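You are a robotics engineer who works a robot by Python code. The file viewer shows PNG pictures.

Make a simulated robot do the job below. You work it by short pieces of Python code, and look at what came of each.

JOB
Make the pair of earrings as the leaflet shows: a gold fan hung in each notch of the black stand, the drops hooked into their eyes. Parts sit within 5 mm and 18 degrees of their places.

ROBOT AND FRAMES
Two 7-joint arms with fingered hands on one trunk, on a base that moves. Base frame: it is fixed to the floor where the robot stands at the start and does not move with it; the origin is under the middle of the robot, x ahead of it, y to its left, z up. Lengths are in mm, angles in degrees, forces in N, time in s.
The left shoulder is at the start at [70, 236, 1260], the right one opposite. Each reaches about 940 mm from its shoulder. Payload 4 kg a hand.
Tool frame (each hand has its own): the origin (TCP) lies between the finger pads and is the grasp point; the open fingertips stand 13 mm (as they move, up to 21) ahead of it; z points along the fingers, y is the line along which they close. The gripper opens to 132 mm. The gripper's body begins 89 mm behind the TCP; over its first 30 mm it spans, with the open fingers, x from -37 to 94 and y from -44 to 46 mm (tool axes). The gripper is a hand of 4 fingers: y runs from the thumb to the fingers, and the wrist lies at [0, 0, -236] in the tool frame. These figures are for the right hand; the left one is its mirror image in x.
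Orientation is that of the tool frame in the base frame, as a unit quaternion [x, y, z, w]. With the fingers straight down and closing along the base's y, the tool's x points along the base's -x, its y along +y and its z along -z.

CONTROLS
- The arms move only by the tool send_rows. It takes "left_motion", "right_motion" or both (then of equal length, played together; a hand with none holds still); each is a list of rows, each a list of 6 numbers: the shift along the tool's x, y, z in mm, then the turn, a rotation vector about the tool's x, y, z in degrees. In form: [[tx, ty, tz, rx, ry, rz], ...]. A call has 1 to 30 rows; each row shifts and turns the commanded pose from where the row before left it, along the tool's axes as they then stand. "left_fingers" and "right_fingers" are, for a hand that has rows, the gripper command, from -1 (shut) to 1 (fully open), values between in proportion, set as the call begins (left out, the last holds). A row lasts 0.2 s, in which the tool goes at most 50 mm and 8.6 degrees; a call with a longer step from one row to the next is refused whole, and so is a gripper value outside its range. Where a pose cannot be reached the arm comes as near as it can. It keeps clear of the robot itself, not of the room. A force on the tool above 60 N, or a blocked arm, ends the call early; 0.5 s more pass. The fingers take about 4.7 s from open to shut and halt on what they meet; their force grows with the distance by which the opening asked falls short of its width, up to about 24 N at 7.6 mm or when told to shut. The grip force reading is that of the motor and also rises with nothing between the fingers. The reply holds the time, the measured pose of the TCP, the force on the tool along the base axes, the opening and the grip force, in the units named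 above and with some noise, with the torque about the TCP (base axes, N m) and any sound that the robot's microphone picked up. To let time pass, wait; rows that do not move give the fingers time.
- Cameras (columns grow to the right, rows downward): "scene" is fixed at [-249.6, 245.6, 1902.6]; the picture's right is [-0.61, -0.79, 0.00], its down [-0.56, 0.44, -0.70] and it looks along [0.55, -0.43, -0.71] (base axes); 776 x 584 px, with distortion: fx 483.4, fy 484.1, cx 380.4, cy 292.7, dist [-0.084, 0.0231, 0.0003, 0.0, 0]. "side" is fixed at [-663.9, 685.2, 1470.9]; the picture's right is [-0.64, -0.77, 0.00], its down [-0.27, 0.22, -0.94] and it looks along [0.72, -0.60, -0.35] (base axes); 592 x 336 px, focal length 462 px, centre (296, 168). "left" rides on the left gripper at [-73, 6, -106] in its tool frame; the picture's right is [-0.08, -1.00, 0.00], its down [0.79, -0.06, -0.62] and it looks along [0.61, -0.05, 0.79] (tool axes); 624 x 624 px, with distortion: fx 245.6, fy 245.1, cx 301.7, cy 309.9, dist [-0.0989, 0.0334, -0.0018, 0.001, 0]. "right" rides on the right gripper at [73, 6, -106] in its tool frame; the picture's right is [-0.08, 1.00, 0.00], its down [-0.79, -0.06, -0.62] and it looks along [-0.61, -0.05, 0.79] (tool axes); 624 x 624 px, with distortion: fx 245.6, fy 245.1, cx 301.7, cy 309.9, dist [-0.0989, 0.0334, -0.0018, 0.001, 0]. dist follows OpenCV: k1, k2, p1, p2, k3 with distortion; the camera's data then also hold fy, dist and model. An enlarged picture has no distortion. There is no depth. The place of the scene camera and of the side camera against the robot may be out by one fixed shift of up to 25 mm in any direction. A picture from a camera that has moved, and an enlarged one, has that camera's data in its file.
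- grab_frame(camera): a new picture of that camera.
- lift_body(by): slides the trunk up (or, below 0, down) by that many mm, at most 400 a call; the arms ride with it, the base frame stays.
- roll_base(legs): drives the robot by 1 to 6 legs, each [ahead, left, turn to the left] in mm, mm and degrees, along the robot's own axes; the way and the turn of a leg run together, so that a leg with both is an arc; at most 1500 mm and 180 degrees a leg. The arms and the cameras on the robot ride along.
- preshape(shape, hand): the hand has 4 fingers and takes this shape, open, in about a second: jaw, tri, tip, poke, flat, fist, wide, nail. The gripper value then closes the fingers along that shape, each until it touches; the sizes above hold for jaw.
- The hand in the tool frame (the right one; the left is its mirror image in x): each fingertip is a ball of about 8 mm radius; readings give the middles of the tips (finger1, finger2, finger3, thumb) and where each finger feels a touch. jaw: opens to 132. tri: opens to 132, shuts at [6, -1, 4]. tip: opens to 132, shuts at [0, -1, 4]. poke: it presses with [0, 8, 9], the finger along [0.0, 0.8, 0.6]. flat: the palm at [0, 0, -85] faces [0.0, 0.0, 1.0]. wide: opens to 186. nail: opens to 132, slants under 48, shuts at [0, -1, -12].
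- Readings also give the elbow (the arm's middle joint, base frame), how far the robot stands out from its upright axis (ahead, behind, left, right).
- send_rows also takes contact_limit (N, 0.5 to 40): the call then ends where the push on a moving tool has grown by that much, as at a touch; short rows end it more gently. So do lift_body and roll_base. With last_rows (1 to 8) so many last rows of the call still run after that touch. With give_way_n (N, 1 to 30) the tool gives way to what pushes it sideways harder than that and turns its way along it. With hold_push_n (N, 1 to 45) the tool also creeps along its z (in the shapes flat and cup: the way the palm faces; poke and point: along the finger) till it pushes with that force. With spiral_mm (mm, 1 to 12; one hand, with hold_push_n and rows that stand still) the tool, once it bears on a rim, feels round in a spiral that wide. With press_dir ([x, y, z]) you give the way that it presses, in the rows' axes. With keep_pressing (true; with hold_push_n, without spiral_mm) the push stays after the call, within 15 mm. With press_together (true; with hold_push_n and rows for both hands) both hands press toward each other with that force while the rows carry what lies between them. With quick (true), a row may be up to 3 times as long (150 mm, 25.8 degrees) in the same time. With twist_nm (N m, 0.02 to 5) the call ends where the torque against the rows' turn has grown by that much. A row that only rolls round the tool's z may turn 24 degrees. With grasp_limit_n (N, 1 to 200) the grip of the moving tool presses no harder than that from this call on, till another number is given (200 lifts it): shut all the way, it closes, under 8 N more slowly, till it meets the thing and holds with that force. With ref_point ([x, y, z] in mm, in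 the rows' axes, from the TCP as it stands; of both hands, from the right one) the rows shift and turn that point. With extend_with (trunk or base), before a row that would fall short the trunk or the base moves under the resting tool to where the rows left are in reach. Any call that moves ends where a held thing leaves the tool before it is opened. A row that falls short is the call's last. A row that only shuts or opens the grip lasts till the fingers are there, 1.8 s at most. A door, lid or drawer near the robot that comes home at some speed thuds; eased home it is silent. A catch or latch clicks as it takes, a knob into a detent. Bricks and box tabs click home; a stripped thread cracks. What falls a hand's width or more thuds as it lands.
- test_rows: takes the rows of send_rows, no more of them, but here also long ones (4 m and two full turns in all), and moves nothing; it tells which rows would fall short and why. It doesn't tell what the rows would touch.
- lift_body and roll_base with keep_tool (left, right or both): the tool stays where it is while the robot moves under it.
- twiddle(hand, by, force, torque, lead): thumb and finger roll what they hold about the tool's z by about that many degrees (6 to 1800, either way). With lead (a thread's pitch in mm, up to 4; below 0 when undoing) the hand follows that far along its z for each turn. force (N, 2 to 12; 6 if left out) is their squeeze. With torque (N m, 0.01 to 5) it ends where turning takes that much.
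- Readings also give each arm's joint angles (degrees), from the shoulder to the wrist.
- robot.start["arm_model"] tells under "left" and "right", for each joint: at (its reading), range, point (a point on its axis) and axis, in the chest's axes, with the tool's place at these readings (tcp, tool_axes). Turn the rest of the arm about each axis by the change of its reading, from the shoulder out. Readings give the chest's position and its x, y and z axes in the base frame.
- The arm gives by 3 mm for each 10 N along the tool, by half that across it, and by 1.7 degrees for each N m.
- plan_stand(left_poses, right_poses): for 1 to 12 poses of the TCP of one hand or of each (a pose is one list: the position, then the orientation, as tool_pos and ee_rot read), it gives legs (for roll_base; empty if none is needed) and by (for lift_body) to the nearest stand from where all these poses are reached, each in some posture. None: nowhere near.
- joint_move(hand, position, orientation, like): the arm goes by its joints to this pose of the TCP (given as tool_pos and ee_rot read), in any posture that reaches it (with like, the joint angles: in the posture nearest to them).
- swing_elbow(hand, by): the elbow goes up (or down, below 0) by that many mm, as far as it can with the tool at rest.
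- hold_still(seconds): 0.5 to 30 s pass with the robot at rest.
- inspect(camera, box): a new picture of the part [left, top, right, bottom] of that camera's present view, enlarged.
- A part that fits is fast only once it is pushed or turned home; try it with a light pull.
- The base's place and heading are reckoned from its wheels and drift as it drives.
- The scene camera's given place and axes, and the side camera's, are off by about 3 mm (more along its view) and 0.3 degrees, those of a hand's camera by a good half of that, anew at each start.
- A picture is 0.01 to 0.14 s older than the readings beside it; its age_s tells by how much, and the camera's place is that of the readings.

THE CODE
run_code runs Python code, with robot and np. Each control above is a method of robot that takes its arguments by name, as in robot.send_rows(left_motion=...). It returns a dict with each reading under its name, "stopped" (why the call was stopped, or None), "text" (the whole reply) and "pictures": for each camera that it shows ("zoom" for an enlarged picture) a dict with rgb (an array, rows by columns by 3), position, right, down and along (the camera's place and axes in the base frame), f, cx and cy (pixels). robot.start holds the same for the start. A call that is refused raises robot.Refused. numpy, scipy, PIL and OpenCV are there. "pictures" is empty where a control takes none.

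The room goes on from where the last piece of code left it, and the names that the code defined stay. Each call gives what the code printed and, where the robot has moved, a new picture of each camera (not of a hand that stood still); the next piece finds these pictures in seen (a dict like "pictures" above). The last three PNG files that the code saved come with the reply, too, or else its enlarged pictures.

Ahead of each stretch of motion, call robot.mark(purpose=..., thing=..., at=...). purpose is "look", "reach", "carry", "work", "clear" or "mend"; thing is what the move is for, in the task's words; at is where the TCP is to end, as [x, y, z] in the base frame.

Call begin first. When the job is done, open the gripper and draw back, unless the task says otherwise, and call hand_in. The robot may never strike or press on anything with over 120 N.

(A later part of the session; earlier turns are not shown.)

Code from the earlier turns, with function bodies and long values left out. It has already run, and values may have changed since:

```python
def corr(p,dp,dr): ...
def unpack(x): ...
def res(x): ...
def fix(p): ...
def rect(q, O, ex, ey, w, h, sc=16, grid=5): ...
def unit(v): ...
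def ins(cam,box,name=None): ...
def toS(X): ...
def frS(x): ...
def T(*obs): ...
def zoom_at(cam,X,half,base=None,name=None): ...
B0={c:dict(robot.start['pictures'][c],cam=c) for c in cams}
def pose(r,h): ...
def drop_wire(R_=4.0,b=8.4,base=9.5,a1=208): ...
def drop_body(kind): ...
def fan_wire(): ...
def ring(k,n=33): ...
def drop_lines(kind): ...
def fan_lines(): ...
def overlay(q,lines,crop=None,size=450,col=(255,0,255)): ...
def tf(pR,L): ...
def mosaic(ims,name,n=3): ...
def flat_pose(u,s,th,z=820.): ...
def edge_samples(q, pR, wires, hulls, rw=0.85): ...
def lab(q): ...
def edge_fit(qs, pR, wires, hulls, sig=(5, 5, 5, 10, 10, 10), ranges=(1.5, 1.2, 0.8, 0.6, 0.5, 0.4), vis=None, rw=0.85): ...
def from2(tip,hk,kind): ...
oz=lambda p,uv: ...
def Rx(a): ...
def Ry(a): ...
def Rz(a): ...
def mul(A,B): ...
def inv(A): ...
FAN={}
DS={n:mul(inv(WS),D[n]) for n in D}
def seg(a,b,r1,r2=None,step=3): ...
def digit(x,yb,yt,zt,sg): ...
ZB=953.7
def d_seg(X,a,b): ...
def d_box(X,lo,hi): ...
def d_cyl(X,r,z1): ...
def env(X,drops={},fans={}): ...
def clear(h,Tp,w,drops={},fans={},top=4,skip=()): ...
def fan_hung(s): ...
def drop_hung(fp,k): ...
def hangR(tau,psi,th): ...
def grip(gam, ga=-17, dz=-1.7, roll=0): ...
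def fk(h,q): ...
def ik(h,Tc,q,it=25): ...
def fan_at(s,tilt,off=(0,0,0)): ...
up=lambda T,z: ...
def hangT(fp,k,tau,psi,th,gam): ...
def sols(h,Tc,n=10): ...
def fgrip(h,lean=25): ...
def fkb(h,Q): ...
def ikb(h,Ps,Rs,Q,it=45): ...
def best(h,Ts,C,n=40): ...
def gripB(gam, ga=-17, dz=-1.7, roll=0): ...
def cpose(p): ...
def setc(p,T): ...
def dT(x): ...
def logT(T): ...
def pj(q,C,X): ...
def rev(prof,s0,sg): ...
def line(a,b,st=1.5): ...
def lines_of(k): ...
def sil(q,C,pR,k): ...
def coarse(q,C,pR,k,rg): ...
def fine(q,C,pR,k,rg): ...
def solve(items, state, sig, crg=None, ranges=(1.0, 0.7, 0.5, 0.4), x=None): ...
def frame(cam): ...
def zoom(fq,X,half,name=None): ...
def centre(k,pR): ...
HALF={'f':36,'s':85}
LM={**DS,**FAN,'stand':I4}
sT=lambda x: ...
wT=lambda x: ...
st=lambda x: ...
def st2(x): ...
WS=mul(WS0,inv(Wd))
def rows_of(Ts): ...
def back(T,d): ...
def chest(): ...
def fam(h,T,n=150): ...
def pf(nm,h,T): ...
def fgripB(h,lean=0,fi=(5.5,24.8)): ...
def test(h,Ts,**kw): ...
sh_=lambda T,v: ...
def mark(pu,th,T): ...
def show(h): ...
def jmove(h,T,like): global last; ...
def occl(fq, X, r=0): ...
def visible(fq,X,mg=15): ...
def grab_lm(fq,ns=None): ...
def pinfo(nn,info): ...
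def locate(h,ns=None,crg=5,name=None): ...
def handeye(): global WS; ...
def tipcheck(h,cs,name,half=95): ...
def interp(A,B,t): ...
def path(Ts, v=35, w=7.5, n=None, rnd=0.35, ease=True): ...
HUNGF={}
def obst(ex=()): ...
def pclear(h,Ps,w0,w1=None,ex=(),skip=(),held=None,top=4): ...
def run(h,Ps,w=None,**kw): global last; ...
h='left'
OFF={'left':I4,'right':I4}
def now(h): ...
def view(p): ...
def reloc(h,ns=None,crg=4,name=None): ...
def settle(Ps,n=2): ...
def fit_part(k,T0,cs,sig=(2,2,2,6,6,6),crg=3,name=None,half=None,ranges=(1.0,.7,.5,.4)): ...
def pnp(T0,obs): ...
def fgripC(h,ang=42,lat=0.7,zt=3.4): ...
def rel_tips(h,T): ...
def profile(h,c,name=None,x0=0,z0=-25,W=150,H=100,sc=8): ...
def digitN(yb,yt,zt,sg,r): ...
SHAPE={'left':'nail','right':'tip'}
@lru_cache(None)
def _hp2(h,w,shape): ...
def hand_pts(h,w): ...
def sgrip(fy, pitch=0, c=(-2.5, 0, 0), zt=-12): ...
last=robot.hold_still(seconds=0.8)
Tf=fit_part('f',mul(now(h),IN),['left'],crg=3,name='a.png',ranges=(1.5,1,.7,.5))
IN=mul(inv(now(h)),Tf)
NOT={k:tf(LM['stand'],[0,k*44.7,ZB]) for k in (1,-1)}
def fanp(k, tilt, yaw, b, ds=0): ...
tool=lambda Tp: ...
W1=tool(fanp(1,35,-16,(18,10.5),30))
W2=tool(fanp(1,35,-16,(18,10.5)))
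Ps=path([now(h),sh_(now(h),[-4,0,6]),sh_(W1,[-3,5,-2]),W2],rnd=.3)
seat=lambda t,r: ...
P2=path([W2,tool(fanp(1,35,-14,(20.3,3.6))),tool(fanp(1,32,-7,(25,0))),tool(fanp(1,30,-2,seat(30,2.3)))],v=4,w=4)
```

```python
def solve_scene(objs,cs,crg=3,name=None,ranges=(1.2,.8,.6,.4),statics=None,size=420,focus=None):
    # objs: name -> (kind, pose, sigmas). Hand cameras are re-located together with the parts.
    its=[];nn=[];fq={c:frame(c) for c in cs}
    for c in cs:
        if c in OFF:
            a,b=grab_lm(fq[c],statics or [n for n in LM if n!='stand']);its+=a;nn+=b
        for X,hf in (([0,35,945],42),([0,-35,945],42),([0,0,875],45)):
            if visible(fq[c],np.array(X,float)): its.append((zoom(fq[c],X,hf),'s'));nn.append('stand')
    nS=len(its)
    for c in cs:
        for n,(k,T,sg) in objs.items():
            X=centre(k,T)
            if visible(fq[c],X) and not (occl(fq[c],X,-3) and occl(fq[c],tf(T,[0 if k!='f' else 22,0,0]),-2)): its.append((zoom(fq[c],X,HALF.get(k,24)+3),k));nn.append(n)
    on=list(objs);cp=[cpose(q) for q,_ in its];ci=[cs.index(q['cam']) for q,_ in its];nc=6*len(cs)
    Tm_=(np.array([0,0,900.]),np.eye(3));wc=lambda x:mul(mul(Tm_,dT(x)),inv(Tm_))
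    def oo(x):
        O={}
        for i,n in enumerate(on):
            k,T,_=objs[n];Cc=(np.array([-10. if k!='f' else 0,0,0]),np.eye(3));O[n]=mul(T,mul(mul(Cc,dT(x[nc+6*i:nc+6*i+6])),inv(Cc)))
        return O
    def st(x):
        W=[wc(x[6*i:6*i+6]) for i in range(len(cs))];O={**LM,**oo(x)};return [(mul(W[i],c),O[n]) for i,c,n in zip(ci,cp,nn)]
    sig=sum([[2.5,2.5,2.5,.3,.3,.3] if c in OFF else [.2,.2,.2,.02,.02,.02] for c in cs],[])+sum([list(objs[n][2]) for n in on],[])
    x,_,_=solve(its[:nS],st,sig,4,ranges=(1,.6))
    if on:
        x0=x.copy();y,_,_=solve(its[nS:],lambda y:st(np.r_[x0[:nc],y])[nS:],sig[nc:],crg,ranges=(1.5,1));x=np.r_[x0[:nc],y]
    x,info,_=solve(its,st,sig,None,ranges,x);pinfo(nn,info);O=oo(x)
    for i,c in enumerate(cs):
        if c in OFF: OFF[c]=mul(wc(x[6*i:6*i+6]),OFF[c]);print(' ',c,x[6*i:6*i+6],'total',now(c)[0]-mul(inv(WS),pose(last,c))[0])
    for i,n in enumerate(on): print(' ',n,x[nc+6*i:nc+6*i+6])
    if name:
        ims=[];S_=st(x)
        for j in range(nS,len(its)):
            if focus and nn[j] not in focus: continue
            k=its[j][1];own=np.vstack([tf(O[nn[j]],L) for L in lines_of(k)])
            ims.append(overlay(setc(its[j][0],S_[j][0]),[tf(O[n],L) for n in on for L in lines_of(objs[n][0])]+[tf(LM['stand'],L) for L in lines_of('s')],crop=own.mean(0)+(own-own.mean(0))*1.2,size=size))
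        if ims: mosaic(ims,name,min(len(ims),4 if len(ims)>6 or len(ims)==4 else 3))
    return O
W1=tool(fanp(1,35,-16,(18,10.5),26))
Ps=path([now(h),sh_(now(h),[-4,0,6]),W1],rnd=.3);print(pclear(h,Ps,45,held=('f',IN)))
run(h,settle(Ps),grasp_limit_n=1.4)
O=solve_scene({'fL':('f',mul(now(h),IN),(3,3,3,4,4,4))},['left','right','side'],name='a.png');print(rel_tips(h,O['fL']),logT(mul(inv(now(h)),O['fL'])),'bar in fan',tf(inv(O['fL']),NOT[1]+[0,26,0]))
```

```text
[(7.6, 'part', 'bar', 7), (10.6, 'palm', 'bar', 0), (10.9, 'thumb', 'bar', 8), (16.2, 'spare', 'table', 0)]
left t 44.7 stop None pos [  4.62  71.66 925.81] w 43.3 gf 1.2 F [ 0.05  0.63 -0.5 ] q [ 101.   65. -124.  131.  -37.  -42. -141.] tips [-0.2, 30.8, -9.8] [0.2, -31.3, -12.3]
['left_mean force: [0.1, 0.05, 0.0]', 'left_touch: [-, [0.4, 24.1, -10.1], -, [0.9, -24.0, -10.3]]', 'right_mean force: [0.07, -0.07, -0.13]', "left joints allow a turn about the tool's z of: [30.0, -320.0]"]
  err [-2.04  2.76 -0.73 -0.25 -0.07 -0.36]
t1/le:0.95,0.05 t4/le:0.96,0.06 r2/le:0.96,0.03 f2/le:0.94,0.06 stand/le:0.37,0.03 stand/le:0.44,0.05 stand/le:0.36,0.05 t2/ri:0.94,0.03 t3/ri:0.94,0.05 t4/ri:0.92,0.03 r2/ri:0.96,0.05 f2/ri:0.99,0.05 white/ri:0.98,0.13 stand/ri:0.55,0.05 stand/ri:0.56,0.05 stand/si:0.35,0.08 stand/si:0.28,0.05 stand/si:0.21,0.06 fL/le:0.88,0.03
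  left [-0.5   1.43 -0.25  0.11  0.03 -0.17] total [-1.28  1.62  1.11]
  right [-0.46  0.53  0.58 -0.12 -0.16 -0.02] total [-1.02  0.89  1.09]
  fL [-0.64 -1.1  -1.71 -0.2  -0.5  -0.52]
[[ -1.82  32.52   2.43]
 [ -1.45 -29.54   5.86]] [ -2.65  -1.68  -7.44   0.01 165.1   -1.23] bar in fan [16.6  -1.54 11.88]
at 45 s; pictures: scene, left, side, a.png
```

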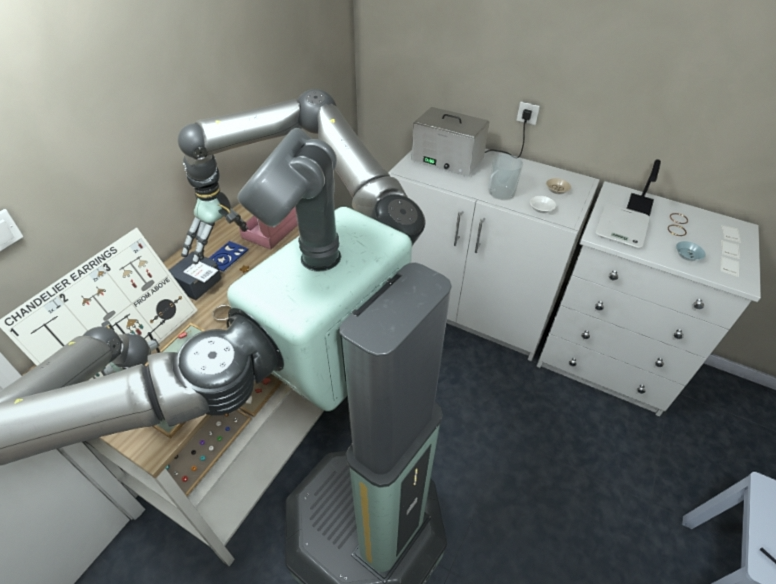

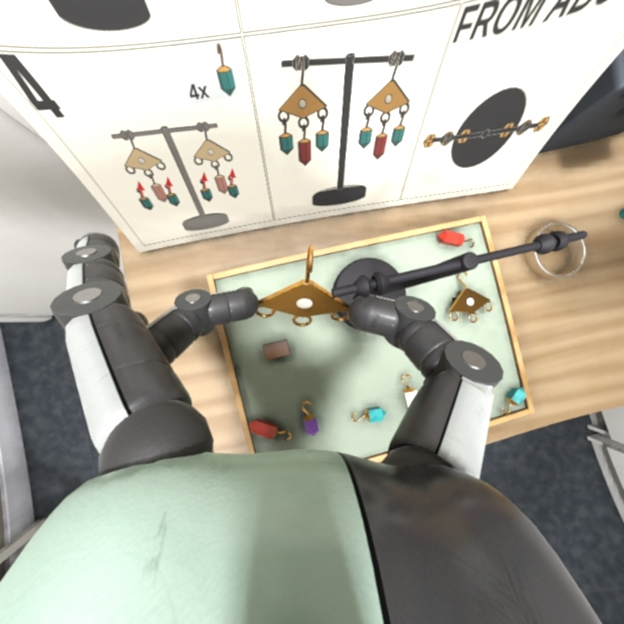

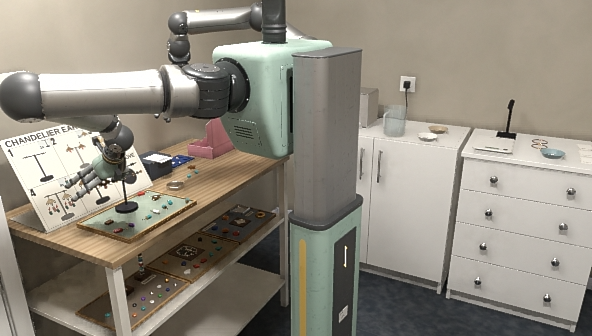

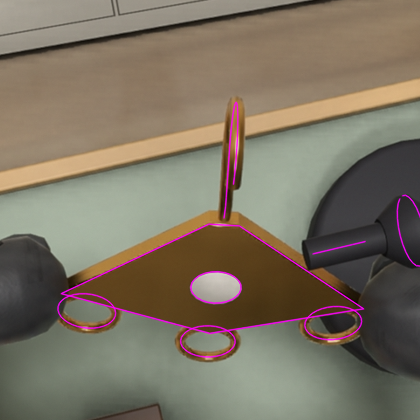

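```python
print(last['pictures'].keys())
CT={c:mul(inv(pose(robot.start,c)),cpose(B0[c])) for c in OFF}
print([logT(CT[c]) for c in OFF])
if 'left' in last['pictures']: print(logT(mul(inv(pose(last,h)),cpose(last['pictures']['left']))))
print(logT(mul(inv(pose(last,'right')),frame('right')['nom'])))
def now(h): return mul(OFF[h],mul(inv(WS),mul(NOM(h),inv(CT[h]))))
_nom={}
def NOM(h):
    if _nom.get(h,(None,))[0]!=last['time']: _nom[h]=(last['time'],cpose(robot.grab_frame(camera=h)['pictures'][h]))
    return _nom[h][1]
IN=mul(inv(now(h)),O['fL']);print(logT(IN),'settled by',now(h)[0]-mul(OFF[h],mul(inv(WS),pose(last,h)))[0])
def barin(Tp,k):
    a=tf(inv(Tp),[NOT[k],NOT[k]+[0,1,0]]);t=-a[0,1]/(a[1,1]-a[0,1]);b=a[0]+t*(a[1]-a[0]);return 'bar at u,n',b[[0,2]],'ds',round(t,2),'yaw',np.degrees(np.arctan2(-Tp[1][0,1],Tp[1][1,1])).round(1)
if np.linalg.norm(IN[0]-[-2.3,.6,-9.6])<1.5:
    Ps=path([now(h),tool(fanp(1,35,-15,(18,10)))],v=12);print(pclear(h,Ps,45,held=('f',IN)))
    run(h,settle(Ps))
    O=solve_scene({'fL':('f',mul(now(h),IN),(1,1,1,2,2,2))},['left','side'],name='a.png',crg=1.5);print(logT(mul(inv(now(h)),O['fL'])),barin(O['fL'],1))
    zoom(frame('side'),NOT[1]-[0,0,12],35,'b.png');
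```

```text
dict_keys([])
[array([ -73.9 ,    5.75, -106.95,  -28.86,   31.15,  -90.49]), array([  74.  ,    7.8 , -106.  ,  -28.87,  -31.25,   90.68])]
[  74.07    5.19 -106.14  -28.78  -31.27   90.57]
[ -3.9    0.15  -9.5   -0.08 165.17  -1.33] settled by [-0.15 -1.89 -2.36]
at 45 s; pictures: none, as the robot has not moved
```

```python
Ps=path([now(h),tool(fanp(1,35,-15,(18,10)))],v=11);print(pclear(h,Ps,45,held=('f',IN)))
run(h,settle(Ps))
O=solve_scene({'fL':('f',mul(now(h),IN),(1,1,1,2,2,2))},['left','side'],name='a.png',crg=1.5);print(logT(mul(inv(now(h)),O['fL'])),barin(O['fL'],1))
print('reading vs frame',now(h)[0]-mul(OFF[h],mul(inv(WS),pose(last,h)))[0])
zoom(frame('side'),NOT[1]-[0,0,12],35,'b.png');
```

```text
[(3.1, 'part', 'bar', 5), (7.8, 'thumb', 'post', 5), (10.6, 'thumb', 'bar', 0), (15.9, 'finger', 'bar', 5)]
left t 46.2 stop None pos [  0.23  44.49 924.56] w 43.3 gf 1.7 F [-0.82  0.13 -0.7 ] q [ 101.   58. -122.  131.  -43.  -44. -130.] tips [-0.1, 30.3, -10.9] [0.0, -31.7, -11.4]
['left_mean force: [0.05, 0.04, -0.2]', 'left_touch: [-, [0.6, 23.5, -10.6], -, [1.0, -24.4, -8.5]]', 'right_mean force: [-0.45, -0.15, 0.31]', "left joints allow a turn about the tool's z of: [50.0, -310.0]"]
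  err [-0.1  -0.05 -1.65 -0.12  0.17  0.14]
r2/le:0.98,0.03 f2/le:0.74,0.05 white/le:0.93,0.09 stand/le:0.37,0.05 stand/le:0.41,0.06 stand/le:0.32,0.03 stand/si:0.14,0.06 stand/si:0.06,0.06 stand/si:0.21,0.05 fL/le:0.84,0.05
  left [ 0.57 -1.06 -0.45 -0.02 -0.11  0.02] total [-1.65  0.21  0.1 ]
  fL [ 0.28 -1.11 -0.76  0.53 -0.16 -0.13]
[ -4.09  -0.07  -9.66  -0.18 165.11  -2.08] ('bar at u,n', array([17.39,  8.91]), 'ds', np.float64(-1.39), 'yaw', np.float64(-14.7))
reading vs frame [-0.82 -0.36 -0.52]
at 46 s; pictures: scene, left, side, a.png, b.png
```

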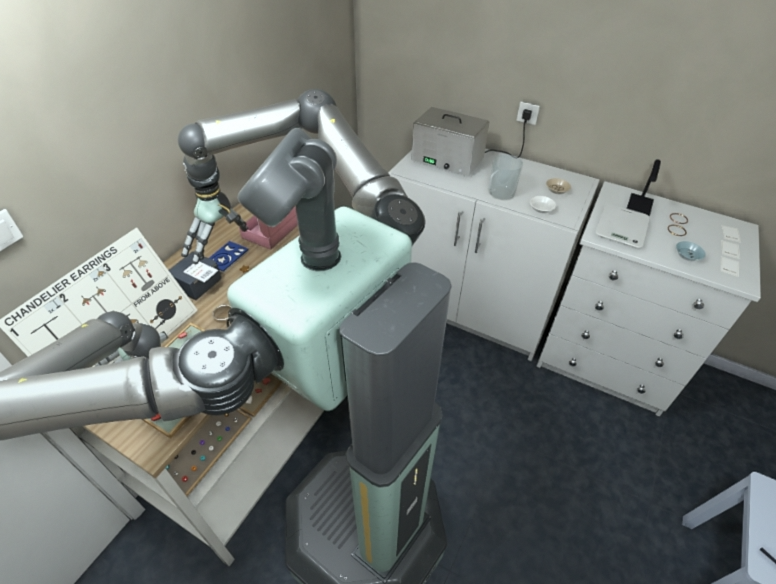

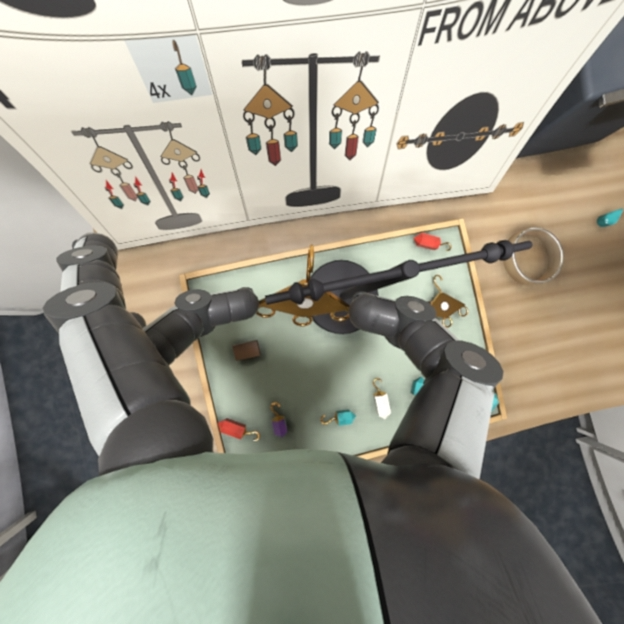

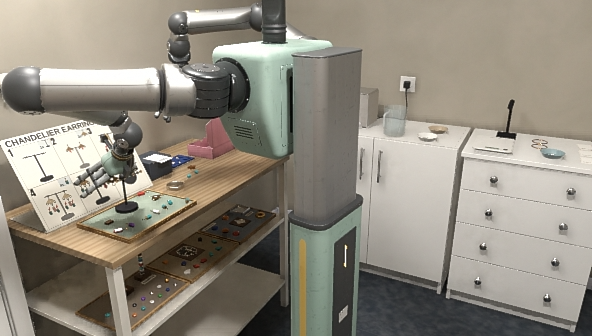

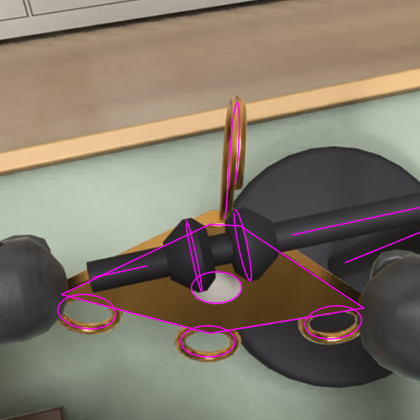

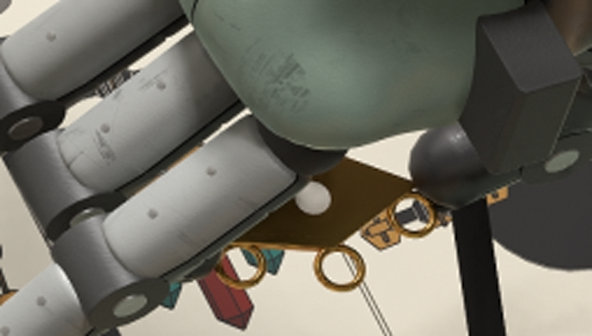

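```python
IN=mul(inv(now(h)),O['fL'])
Ps=path([now(h),tool(fanp(1,34,-12,(20.3,3.6))),tool(fanp(1,30,-4,(26,0.2)))],v=3.5,w=3.5);print(len(Ps),pclear(h,Ps,45))
run(h,settle(Ps,1))
O=solve_scene({'fL':('f',mul(now(h),IN),(1,1,1,2,2,2))},['left','side'],name='a.png',crg=1.5);print(logT(mul(inv(now(h)),O['fL'])),barin(O['fL'],1))
zoom(frame('left'),NOT[1],16,'b.png');
```

```text
7 [(7.8, 'thumb', 'post', 0), (14.2, 'thumb', 'bar', 0), (14.6, 'finger', 'bar', 0), (33.0, 'spare', 'bar', 0)]
left t 47.7 stop None pos [ -8.37  44.68 921.04] w 43.3 gf 1.2 F [-0.45 -0.03 -0.5 ] q [  98.   50. -122.  133.  -55.  -58. -106.] tips [-0.1, 30.3, -10.9] [0.0, -31.7, -11.4]
['left_touch: [-, [0.4, 23.5, -9.7], -, [0.9, -24.2, -9.0]]', "left joints allow a turn about the tool's z of: [80.0, -290.0]"]
  err [-0.09 -0.55  0.26  0.28  0.13  0.2 ]
r2/le:0.72,0.03 stand/le:0.37,0.05 stand/le:0.41,0.06 stand/le:0.32,0.03 stand/si:0.11,0.08 stand/si:0.04,0.16 stand/si:0.19,0.05 fL/le:0.88,0.05
  left [-0.07  0.17  0.78 -0.24 -0.09  0.02] total [-1.51  1.22  0.51]
  fL [0.04 0.26 0.05 0.1  0.17 0.05]
[ -3.83  -0.09  -9.21  -0.37 165.38  -2.41] ('bar at u,n', array([25.92,  0.54]), 'ds', np.float64(-0.3), 'yaw', np.float64(-4.2))
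at 48 s; pictures: scene, left, side, a.png, b.png
```

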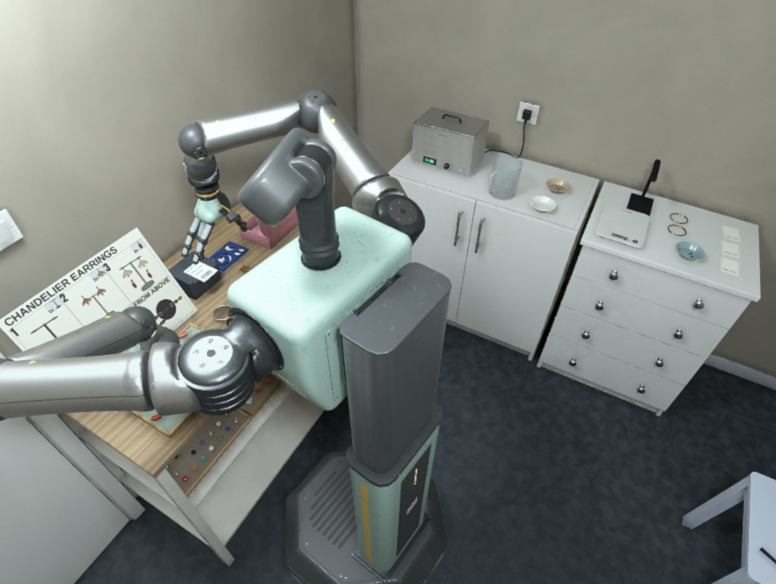

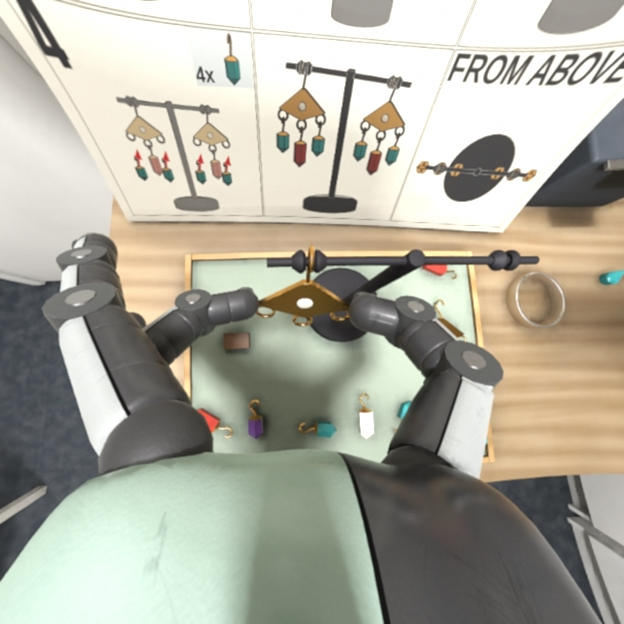

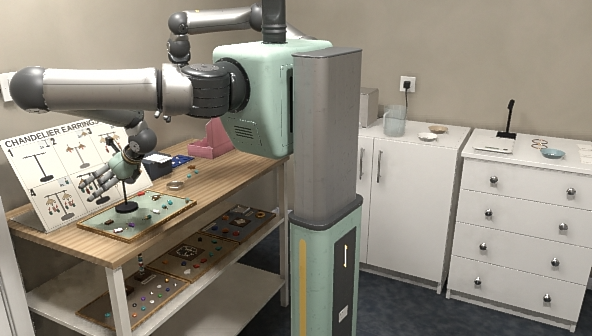

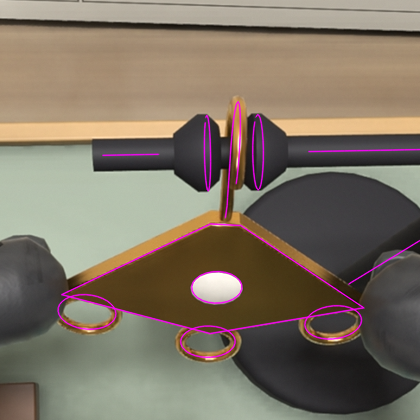

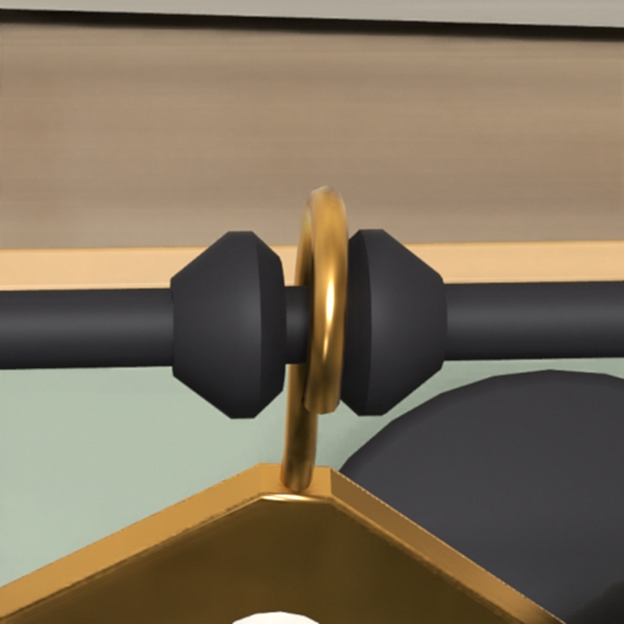

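```python
IN=mul(inv(now(h)),O['fL'])
Ps=path([now(h),tool(fanp(1,29,-0.5,seat(25,2.5)))],v=2,w=3);print(len(Ps),pclear(h,Ps,45))
run(h,Ps)
N=now(h);mark('clear','left gold fan',sh_(N,[-30,15,10]))
run(h,settle([N],4),54)
def touching(h):
    t=last.get(h+'_touch');return t is not None and 'touch' in last['text'] and (h+'_touch') in last['text']
if not touching(h):
    print('free')
zoom(frame('side'),NOT[1]-[0,0,22],45,'b.png');zoom(frame('left'),NOT[1]-[0,0,22],40,'a.png');
```

```text
4 [(8.2, 'thumb', 'post', 3), (19.3, 'thumb', 'bar', 0), (21.5, 'finger', 'bar', 0), (37.6, 'spare', 'bar', 0)]
left t 48.7 stop None pos [ -7.53  46.23 919.16] w 43.3 gf 1.5 F [-0.6 -0.4  0.7] q [  96.   45. -120.  132.  -66.  -61.  -90.] tips [-0.1, 30.3, -10.9] [0.0, -31.7, -11.4]
['left_touch: [-, [1.4, 23.9, -9.6], -, [1.5, -24.3, -8.8]]', "left joints allow a turn about the tool's z of: [90.0, -280.0]"]
  err [-0.46  1.57  0.64  0.1   0.06 -0.02]
left t 50.5 stop None pos [ -7.59  45.98 919.05] w 54.2 gf 0.0 F [ 0.02 -0.98 -0.7 ] q [  96.   45. -120.  132.  -66.  -61.  -90.] tips [0.0, 34.9, -6.2] [0.3, -36.6, -8.0]
['left_mean force: [-0.02, 0.08, 0.06]', 'right_mean force: [0.13, 0.0, 0.17]', "left joints allow a turn about the tool's z of: [90.0, -280.0]"]
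  err [ 0.12 -0.25  0.04 -0.02  0.02  0.01]
free
at 51 s; pictures: scene, left, side, b.png, a.png
```

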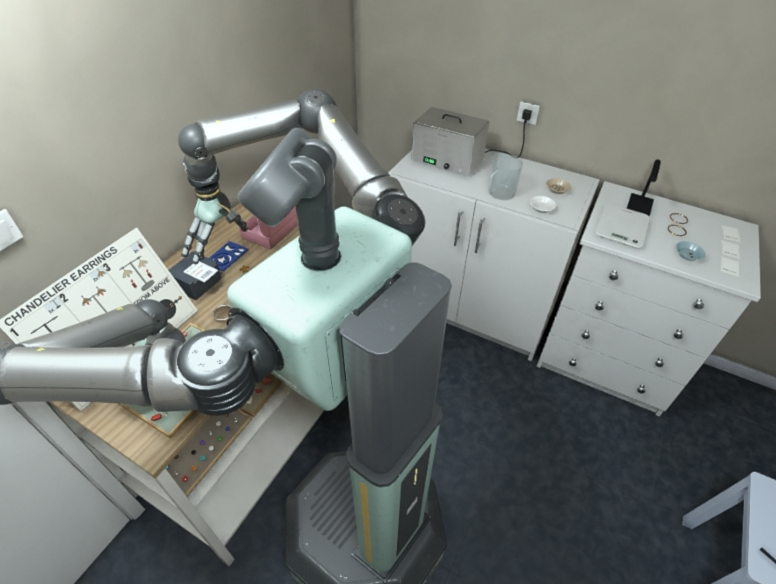

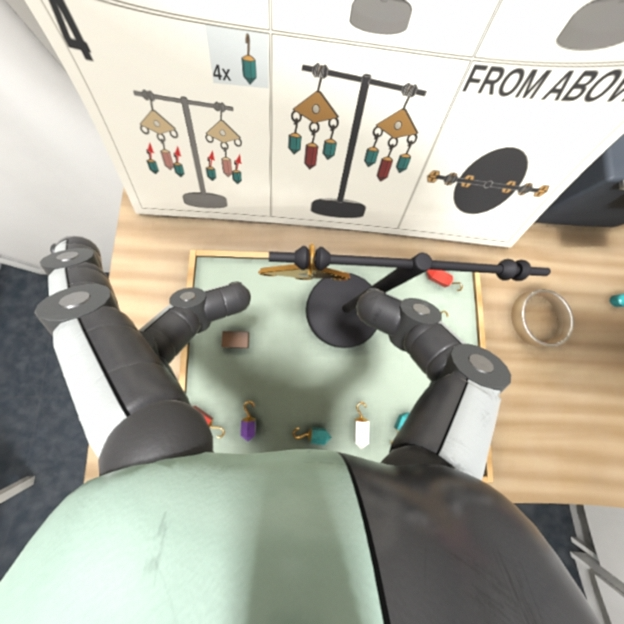

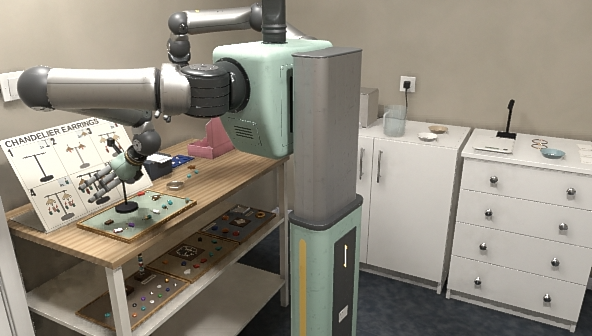

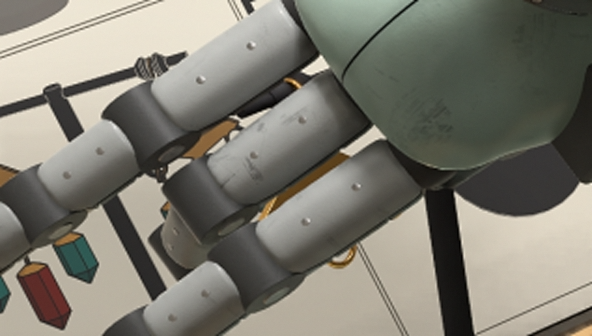

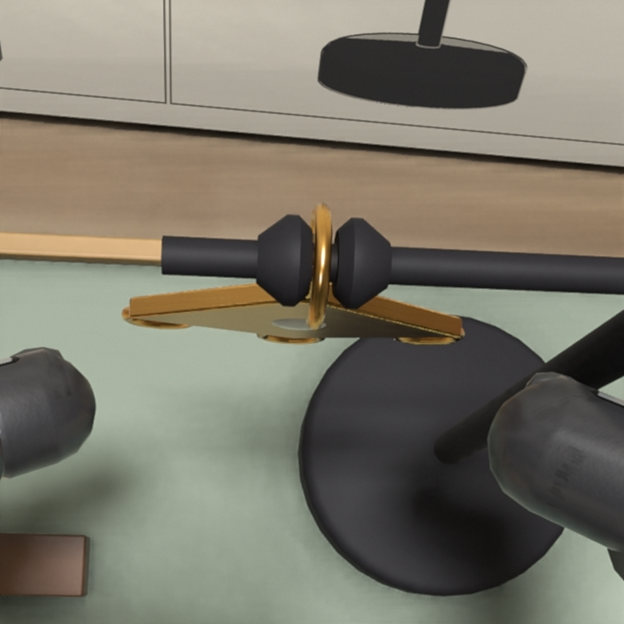

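```python
O=solve_scene({'fL':('f',fan_hung(44.7),(1,1,1,3,3,3))},['left'],crg=2);HUNGF['fL']=O['fL'];print(barin(O['fL'],1),logT(mul(inv(fan_hung(44.7)),O['fL'])))
fs=frame('side');fl=frame('left');fr=frame('right');ims=[]
for f_,n in ((fs,'purple'),(fs,'t1'),(fs,'r1'),(fs,'t2'),(fs,'t3'),(fs,'t4'),(fr,'t3'),(fr,'white'),(fr,'t2')):
    q=zoom(f_,centre('t',LM[n])-LM[n][1][:,0]*4,16);ims.append(overlay(q,[],crop=tf(LM[n],drop_body('r' if n[0] in 'rw' else 't')),size=420))
mosaic(ims,'a.png',3)
```

```text
r2/le:0.88,0.03 stand/le:0.35,0.02 stand/le:0.43,0.08 stand/le:0.29,0.05 fL/le:0.79,0.1
  left [-0.44 -0.58 -0.92  0.17 -0.    0.05] total [-1.36 -1.09  1.76]
  fL [ 0.71  0.66 -1.86 -1.17 -3.02 -0.13]
('bar at u,n', array([28.06,  0.08]), 'ds', np.float64(0.51), 'yaw', np.float64(-1.2)) [ 0.71  0.66 -1.86 -1.17 -3.02 -0.13]
at 53 s; pictures: a.png
```

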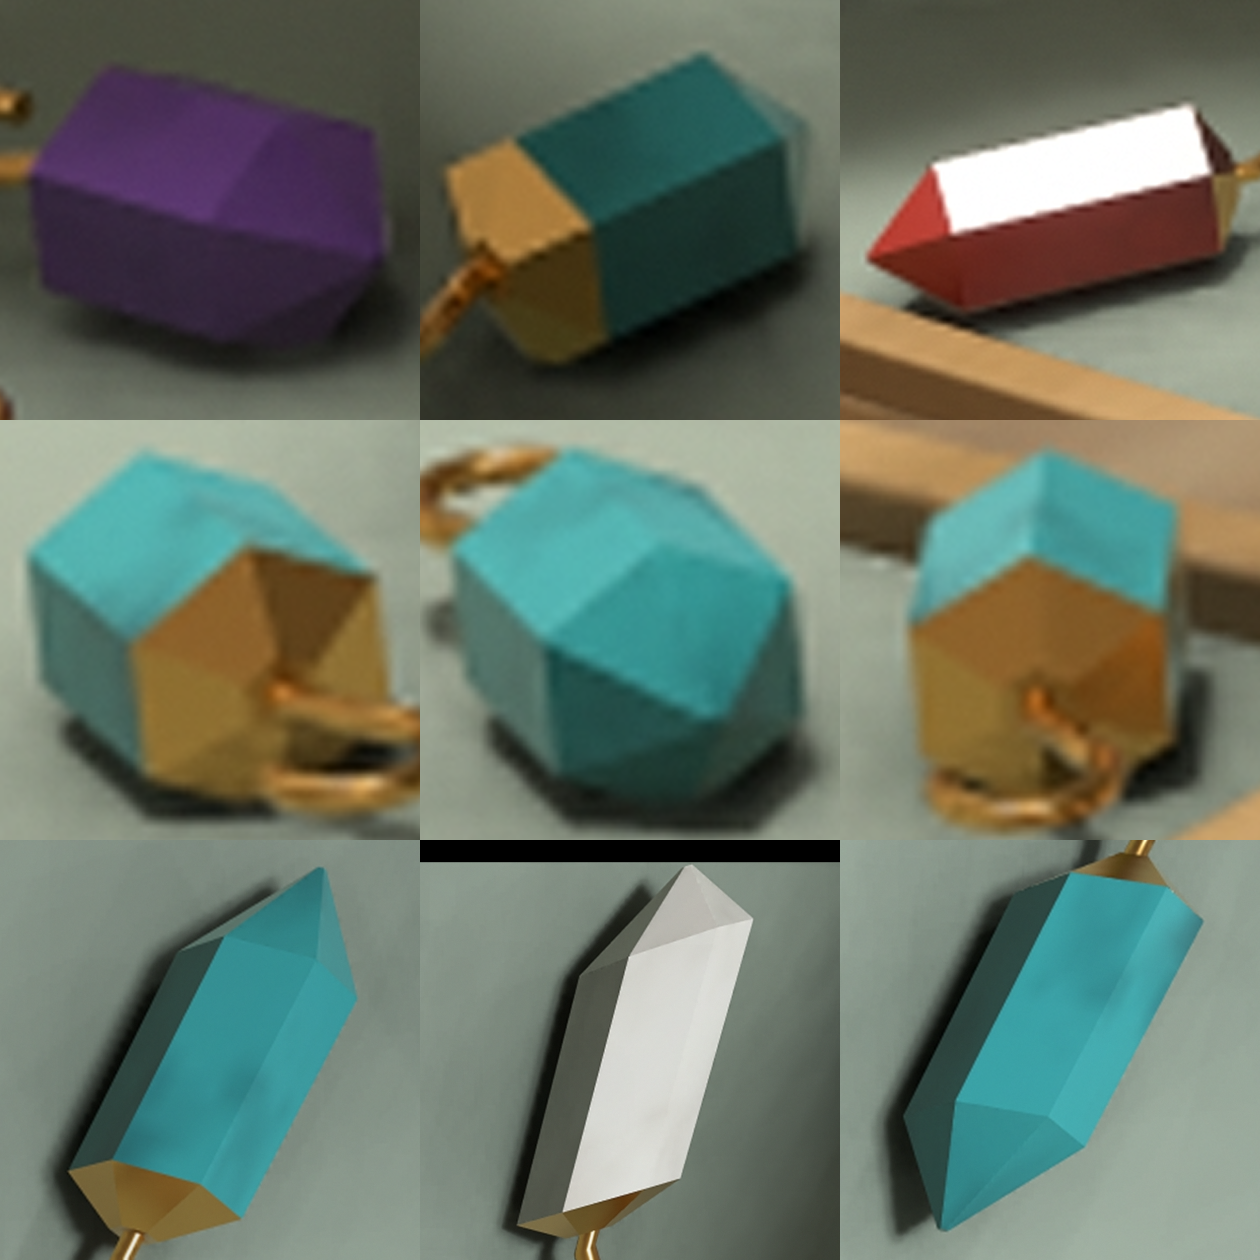

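```python
Ro=Rz(15)@Rx(35)@np.array([[0,-1,0],[-1,0,0],[0,0,-1]],float).T
OBS=(np.array([100,-400,1010.])-Ro@CT['right'][0],Ro);print(OBS[0])
PR=path([now('right'),OBS]);print(len(PR),test('right',PR[1:]),pclear('right',PR,132))
for lean in (0,5):
    g_=sgrip(-1,-lean,(-3.2,0,0.3));G=mul(FAN['f2'],g_);print(lean,G[0],G[1][:,2],clear(h,G,50,*obst(['f2']),top=6))
    IN=inv(g_)
    N=now(h);A=sh_(N,[-45,0,12]);B=sh_(G,[-25,-5,30]);M=(np.array([-110,-30,900.]),Rz(-90)@G[1])
    Ps=path([N,A,M,B,sh_(G,[0,0,12])],w=8.3);print(len(Ps),pclear(h,Ps,54,49))
    W1=tool(fanp(-1,38,16,(18,10.5),-26));W2=tool(fanp(-1,38,16,(18,10.5)));W3=tool(fanp(-1,30,0,seat(30,2.5)))
    print(test(h,[A,M,B,G,sh_(G,[-8,-5,14]),W1,W2,W3]),pclear(h,path([W1,W2,W3],v=4,rnd=0),45,ex=['f2']))
pf('w3',h,W3);pf('w1',h,W1)
gR=sgrip(-1,0,(-3.2,0,0.3));pf('pick','right',mul(FAN['f2'],gR));pf('w3','right',mul(fanp(-1,30,0,seat(30,2.5)),gR));pf('w1','right',mul(fanp(-1,38,16,(18,10.5),-26),gR))
```

```text
[  76.11 -280.7   965.61]
19 every row is in reach [(11.0, 'thumb', 'leaflet', 18), (54.8, 'cam', 'leaflet', 18), (54.9, 'palm', 'leaflet', 18), (83.5, 'wrist', 'leaflet', 18)]
0 [ -33.24 -100.09  811.96] [ 0. -0. -1.] [(0.7, 'spare', 'table'), (0.8, 'finger', 'rim'), (1.2, 'finger', 'floor'), (1.2, 'thumb', 'floor'), (3.4, 'palm', 'bar'), (9.7, 'thumb', 'foot')]
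27 [(-5.7, 'palm', 'bar', 26), (4.6, 'finger', 'f2', 26), (5.0, 'thumb', 'f2', 26), (7.1, 'thumb', 'post', 0)]
every row is in reach [(4.7, 'thumb', 'post', 11), (12.7, 'thumb', 'bar', 0), (15.4, 'thumb', 'fL', 11), (17.9, 'finger', 'bar', 8)]
5 [ -32.19 -100.09  812.01] [ 0.09 -0.   -1.  ] [(-1.3, 'spare', 'table'), (0.8, 'finger', 'rim'), (1.2, 'finger', 'floor'), (1.2, 'thumb', 'floor'), (7.4, 'palm', 'bar'), (10.3, 'thumb', 'foot')]
28 [(2.5, 'palm', 'bar', 27), (4.6, 'finger', 'f2', 27), (5.0, 'thumb', 'f2', 27), (7.1, 'thumb', 'post', 0)]
left hand would fall short: row 8 (row 8: joint 3, 5 at its end (1 is at the shoulder); short by 6.0 mm and 11.0 degrees; another posture of the arm reaches the last pose; with extend_with the robot looks for a place from which the rows are in reach) [(4.9, 'thumb', 'post', 11), (12.8, 'thumb', 'bar', 0), (15.6, 'thumb', 'fL', 11), (17.9, 'finger', 'bar', 8)]
w3 left
    21 [  -8.    2.  -38.  123.   61.  -38. -117.] [-478.  121.  911.]
    19 [  69.   38. -105.  125.  -36.  -96.   51.] [-159.  275. 1146.]
w1 left
    8 [  54.   30.  -88.  117.   -0. -107.   13.] [-179.  235. 1075.]
    2 [   0.  -21.  -35.  111.   80.  -28. -134.] [-450.  -18.  942.]
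    0 [ 108.  -16. -140.  111.  -84.  -31.  158.] [-154.  -32. 1337.]
pick right
    16 [  90.   -7. -118.   70.  -64.    9. -109.] [-175. -316. 1244.]
    7 [  26.  -14.  -37.   79.   16. -108.  105.] [-343. -263.  971.]
w3 right
    26 [  61.    6.  -93.  102.  -36.  -89. -145.] [-222. -389. 1089.]
    26 [  63.    4. -112.  101.   52.  -89.  146.] [-219. -377. 1092.]
    9 [ 10. -14. -62.  98.  71. -44.  64.] [-435. -241.  936.]
    2 [  92.  -18. -121.   95.  -82.  -58.  -62.] [-185. -253. 1257.]
w1 right
    36 [  81.   13. -103.  108.  -47.  -60. -130.] [-194. -435. 1197.]
    34 [ 26.  11. -63. 110.  20. -72. 114.] [-363. -401.  955.]
at 53 s; pictures: scene, side
```

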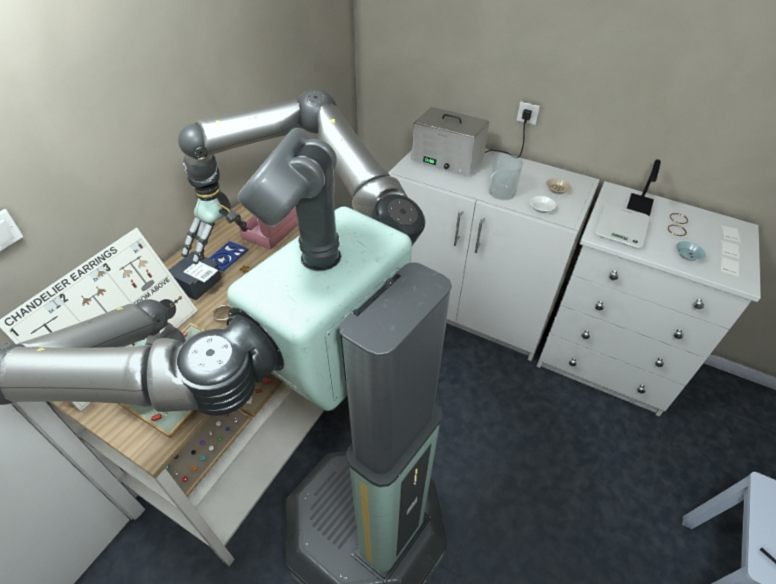

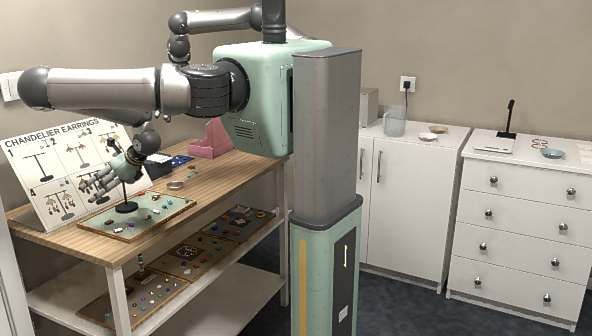

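```python
h='right';SHAPE['right']='nail'
gR=sgrip(-1,-3,(-3.4,0,0.2));G=mul(FAN['f2'],gR);IN=inv(gR)
Gup=sh_(mul(FAN['f2'],sgrip(-1,-9,(-3.4,0,0.2))),[-2,0,13])
N=now(h);M=(np.array([-70,-220,930.]),Rz(-95)@G[1]);B=sh_(Gup,[-20,-20,20])
W1=tool(fanp(-1,35,16,(18,10.5),-26));W2=tool(fanp(-1,35,16,(18,10.5)));W3=tool(fanp(-1,31,0,seat(30,2.5)))
print(test(h,[M,B,Gup,G,Gup,W1,W2,W3,sh_(W3,[-40,-30,10]),OBS]))
PR=path([N,M,B,Gup],w=8.3);print(len(PR),pclear(h,PR,132,48.5),pclear(h,path([Gup,G],v=3),48.5,ex=['f2']))
PL=path([now('left'),sh_(now('left'),[-45,10,12]),sh_(mul(DS['r1'],grip(0)),[0,10,70])],w=8.3);print(len(PL),pclear('left',PL,54,24),test('left',PL[1:]))
```

```text
right hand would fall short: row 9, 10 (row 9: the arm would meet the other arm; short by 51.0 mm and 3.0 degrees; another posture of the arm reaches the last pose; with extend_with the robot looks for a place from which the rows are in reach)
27 [(5.1, 'finger', 'f2', 26), (5.4, 'thumb', 'f2', 26), (10.1, 'spare', 'table', 26), (12.5, 'palm', 'bar', 26)] [(-0.6, 'spare', 'table', 7), (1.1, 'finger', 'floor', 7), (1.1, 'finger', 'rim', 7), (1.1, 'thumb', 'floor', 7)]
13 [(7.1, 'thumb', 'post', 0), (10.9, 'finger', 'fL', 0), (12.1, 'thumb', 'fL', 0), (20.0, 'thumb', 'bar', 0)] every row is in reach
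at 53 s; pictures: scene, side
```

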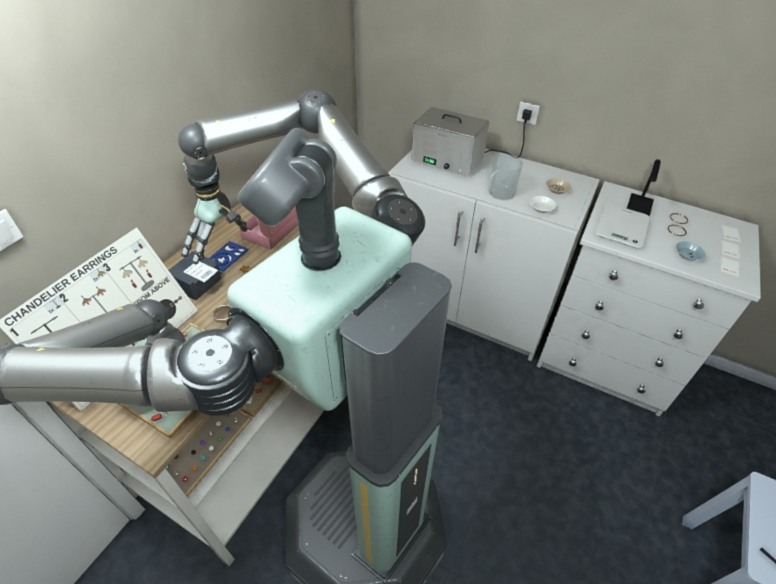

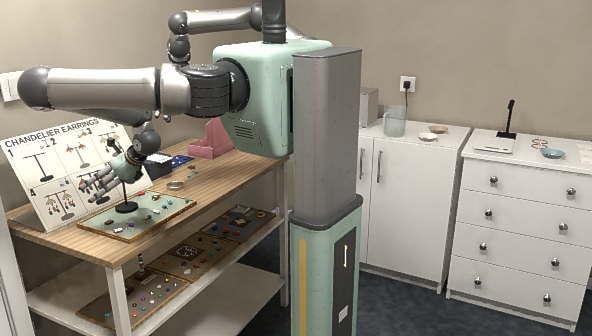

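```python
def gripN(gam,ga=-17.5,dz=-3.6,roll=0,flip=False):
    R=Rx(roll)@Ry(gam)@(Rz(180) if flip else np.eye(3));return np.array([ga,0,dz])-R@[0,-0.4,-12],R
def run2(PL,PR,wl=None,wr=None,**kw):
    global last
    n=max(len(PL),len(PR));rl=rows_of(PL+[PL[-1]]*(n-len(PL)));rr=rows_of(PR+[PR[-1]]*(n-len(PR)));k=int(np.ceil(len(rl)/30));m=int(np.ceil(len(rl)/k))
    for i in range(0,len(rl),m):
        a={'left_motion':rl[i:i+m],'right_motion':rr[i:i+m]}
        if i==0:
            if wl is not None:a['left_fingers']=2*wl/132-1
            if wr is not None:a['right_fingers']=2*wr/132-1
        last=robot.send_rows(**a,**kw)
        if last['stopped']:break
    for c,Pp in (('left',PL),('right',PR)): show(c);print('  err',logT(mul(inv(Pp[-1]),now(c))))
PL=path([now('left'),sh_(now('left'),[-45,10,12]),sh_(mul(DS['r1'],gripN(15)),[0,5,45])],w=7);print(len(PL),pclear('left',PL,54,24))
mark('reach','right gold fan',G)
last=robot.preshape(shape='nail',hand='right')
PR=path([now(h),M,B,sh_(Gup,[-1,0,4])],w=8.3)
run2(PL,settle(PR,2),None,48.6)
reloc('right',['f2','t1','t2','t3','t4','white','r2'],name='c.png')
print(rel_tips(h,FAN['f2']),logT(mul(inv(Gup),now(h))))
tipcheck('right',['right','side'],'a.png')
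```

```text
16 [(7.1, 'thumb', 'post', 0), (10.9, 'finger', 'fL', 0), (12.1, 'thumb', 'fL', 0), (20.0, 'thumb', 'bar', 0)]
left t 59.9 stop None pos [-108.88  126.87  856.01] w 54.2 gf 0.1 F [ 0.87 -0.26 -0.1 ] q [  95.   65. -115.  115.  -64.    6.  -66.] tips [0.0, 34.9, -6.2] [0.3, -36.6, -8.0]
['left_mean force: [-0.11, 0.02, 0.0]', 'right_mean force: [0.09, 0.11, -0.12]', "left joints allow a turn about the tool's z of: [110.0, -240.0]", "right joints allow a turn about the tool's z of: [280.0, -90.0]"]
  err [ 1.86  3.15  1.67  0.45 -0.22 -0.18]
right t 59.9 stop None pos [-36.39 -94.74 828.54] w 48.9 gf 0.0 F [-0.45 -0.03  0.5 ] q [ 100.   -8. -127.   85.  -51.    4.  -94.] tips [-0.5, 32.1, -9.5] [-0.7, -33.5, -12.6]
['left_mean force: [-0.11, 0.02, 0.0]', 'right_mean force: [0.09, 0.11, -0.12]', "left joints allow a turn about the tool's z of: [110.0, -240.0]", "right joints allow a turn about the tool's z of: [280.0, -90.0]"]
  err [-1.87 -5.35  0.17  0.02 -0.17 -0.04]
locate right [-1.38 -1.54 -3.87  0.01  0.05 -0.03]
f2/ri:0.95,0.08 t2/ri:0.90,0.05 t3/ri:0.98,0.03 white/ri:0.87,0.03 r2/ri:0.92,0.07
  tcp shift [3.35 1.   2.62] total [1.31 3.7  1.91]
[[ -4.85 -26.18  16.83]
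 [ -5.63  39.42  19.84]] [ 1.5  -6.33 -5.99  0.   -0.16 -0.09]
at 60 s; pictures: scene, right, left, side, c.png, a.png
```

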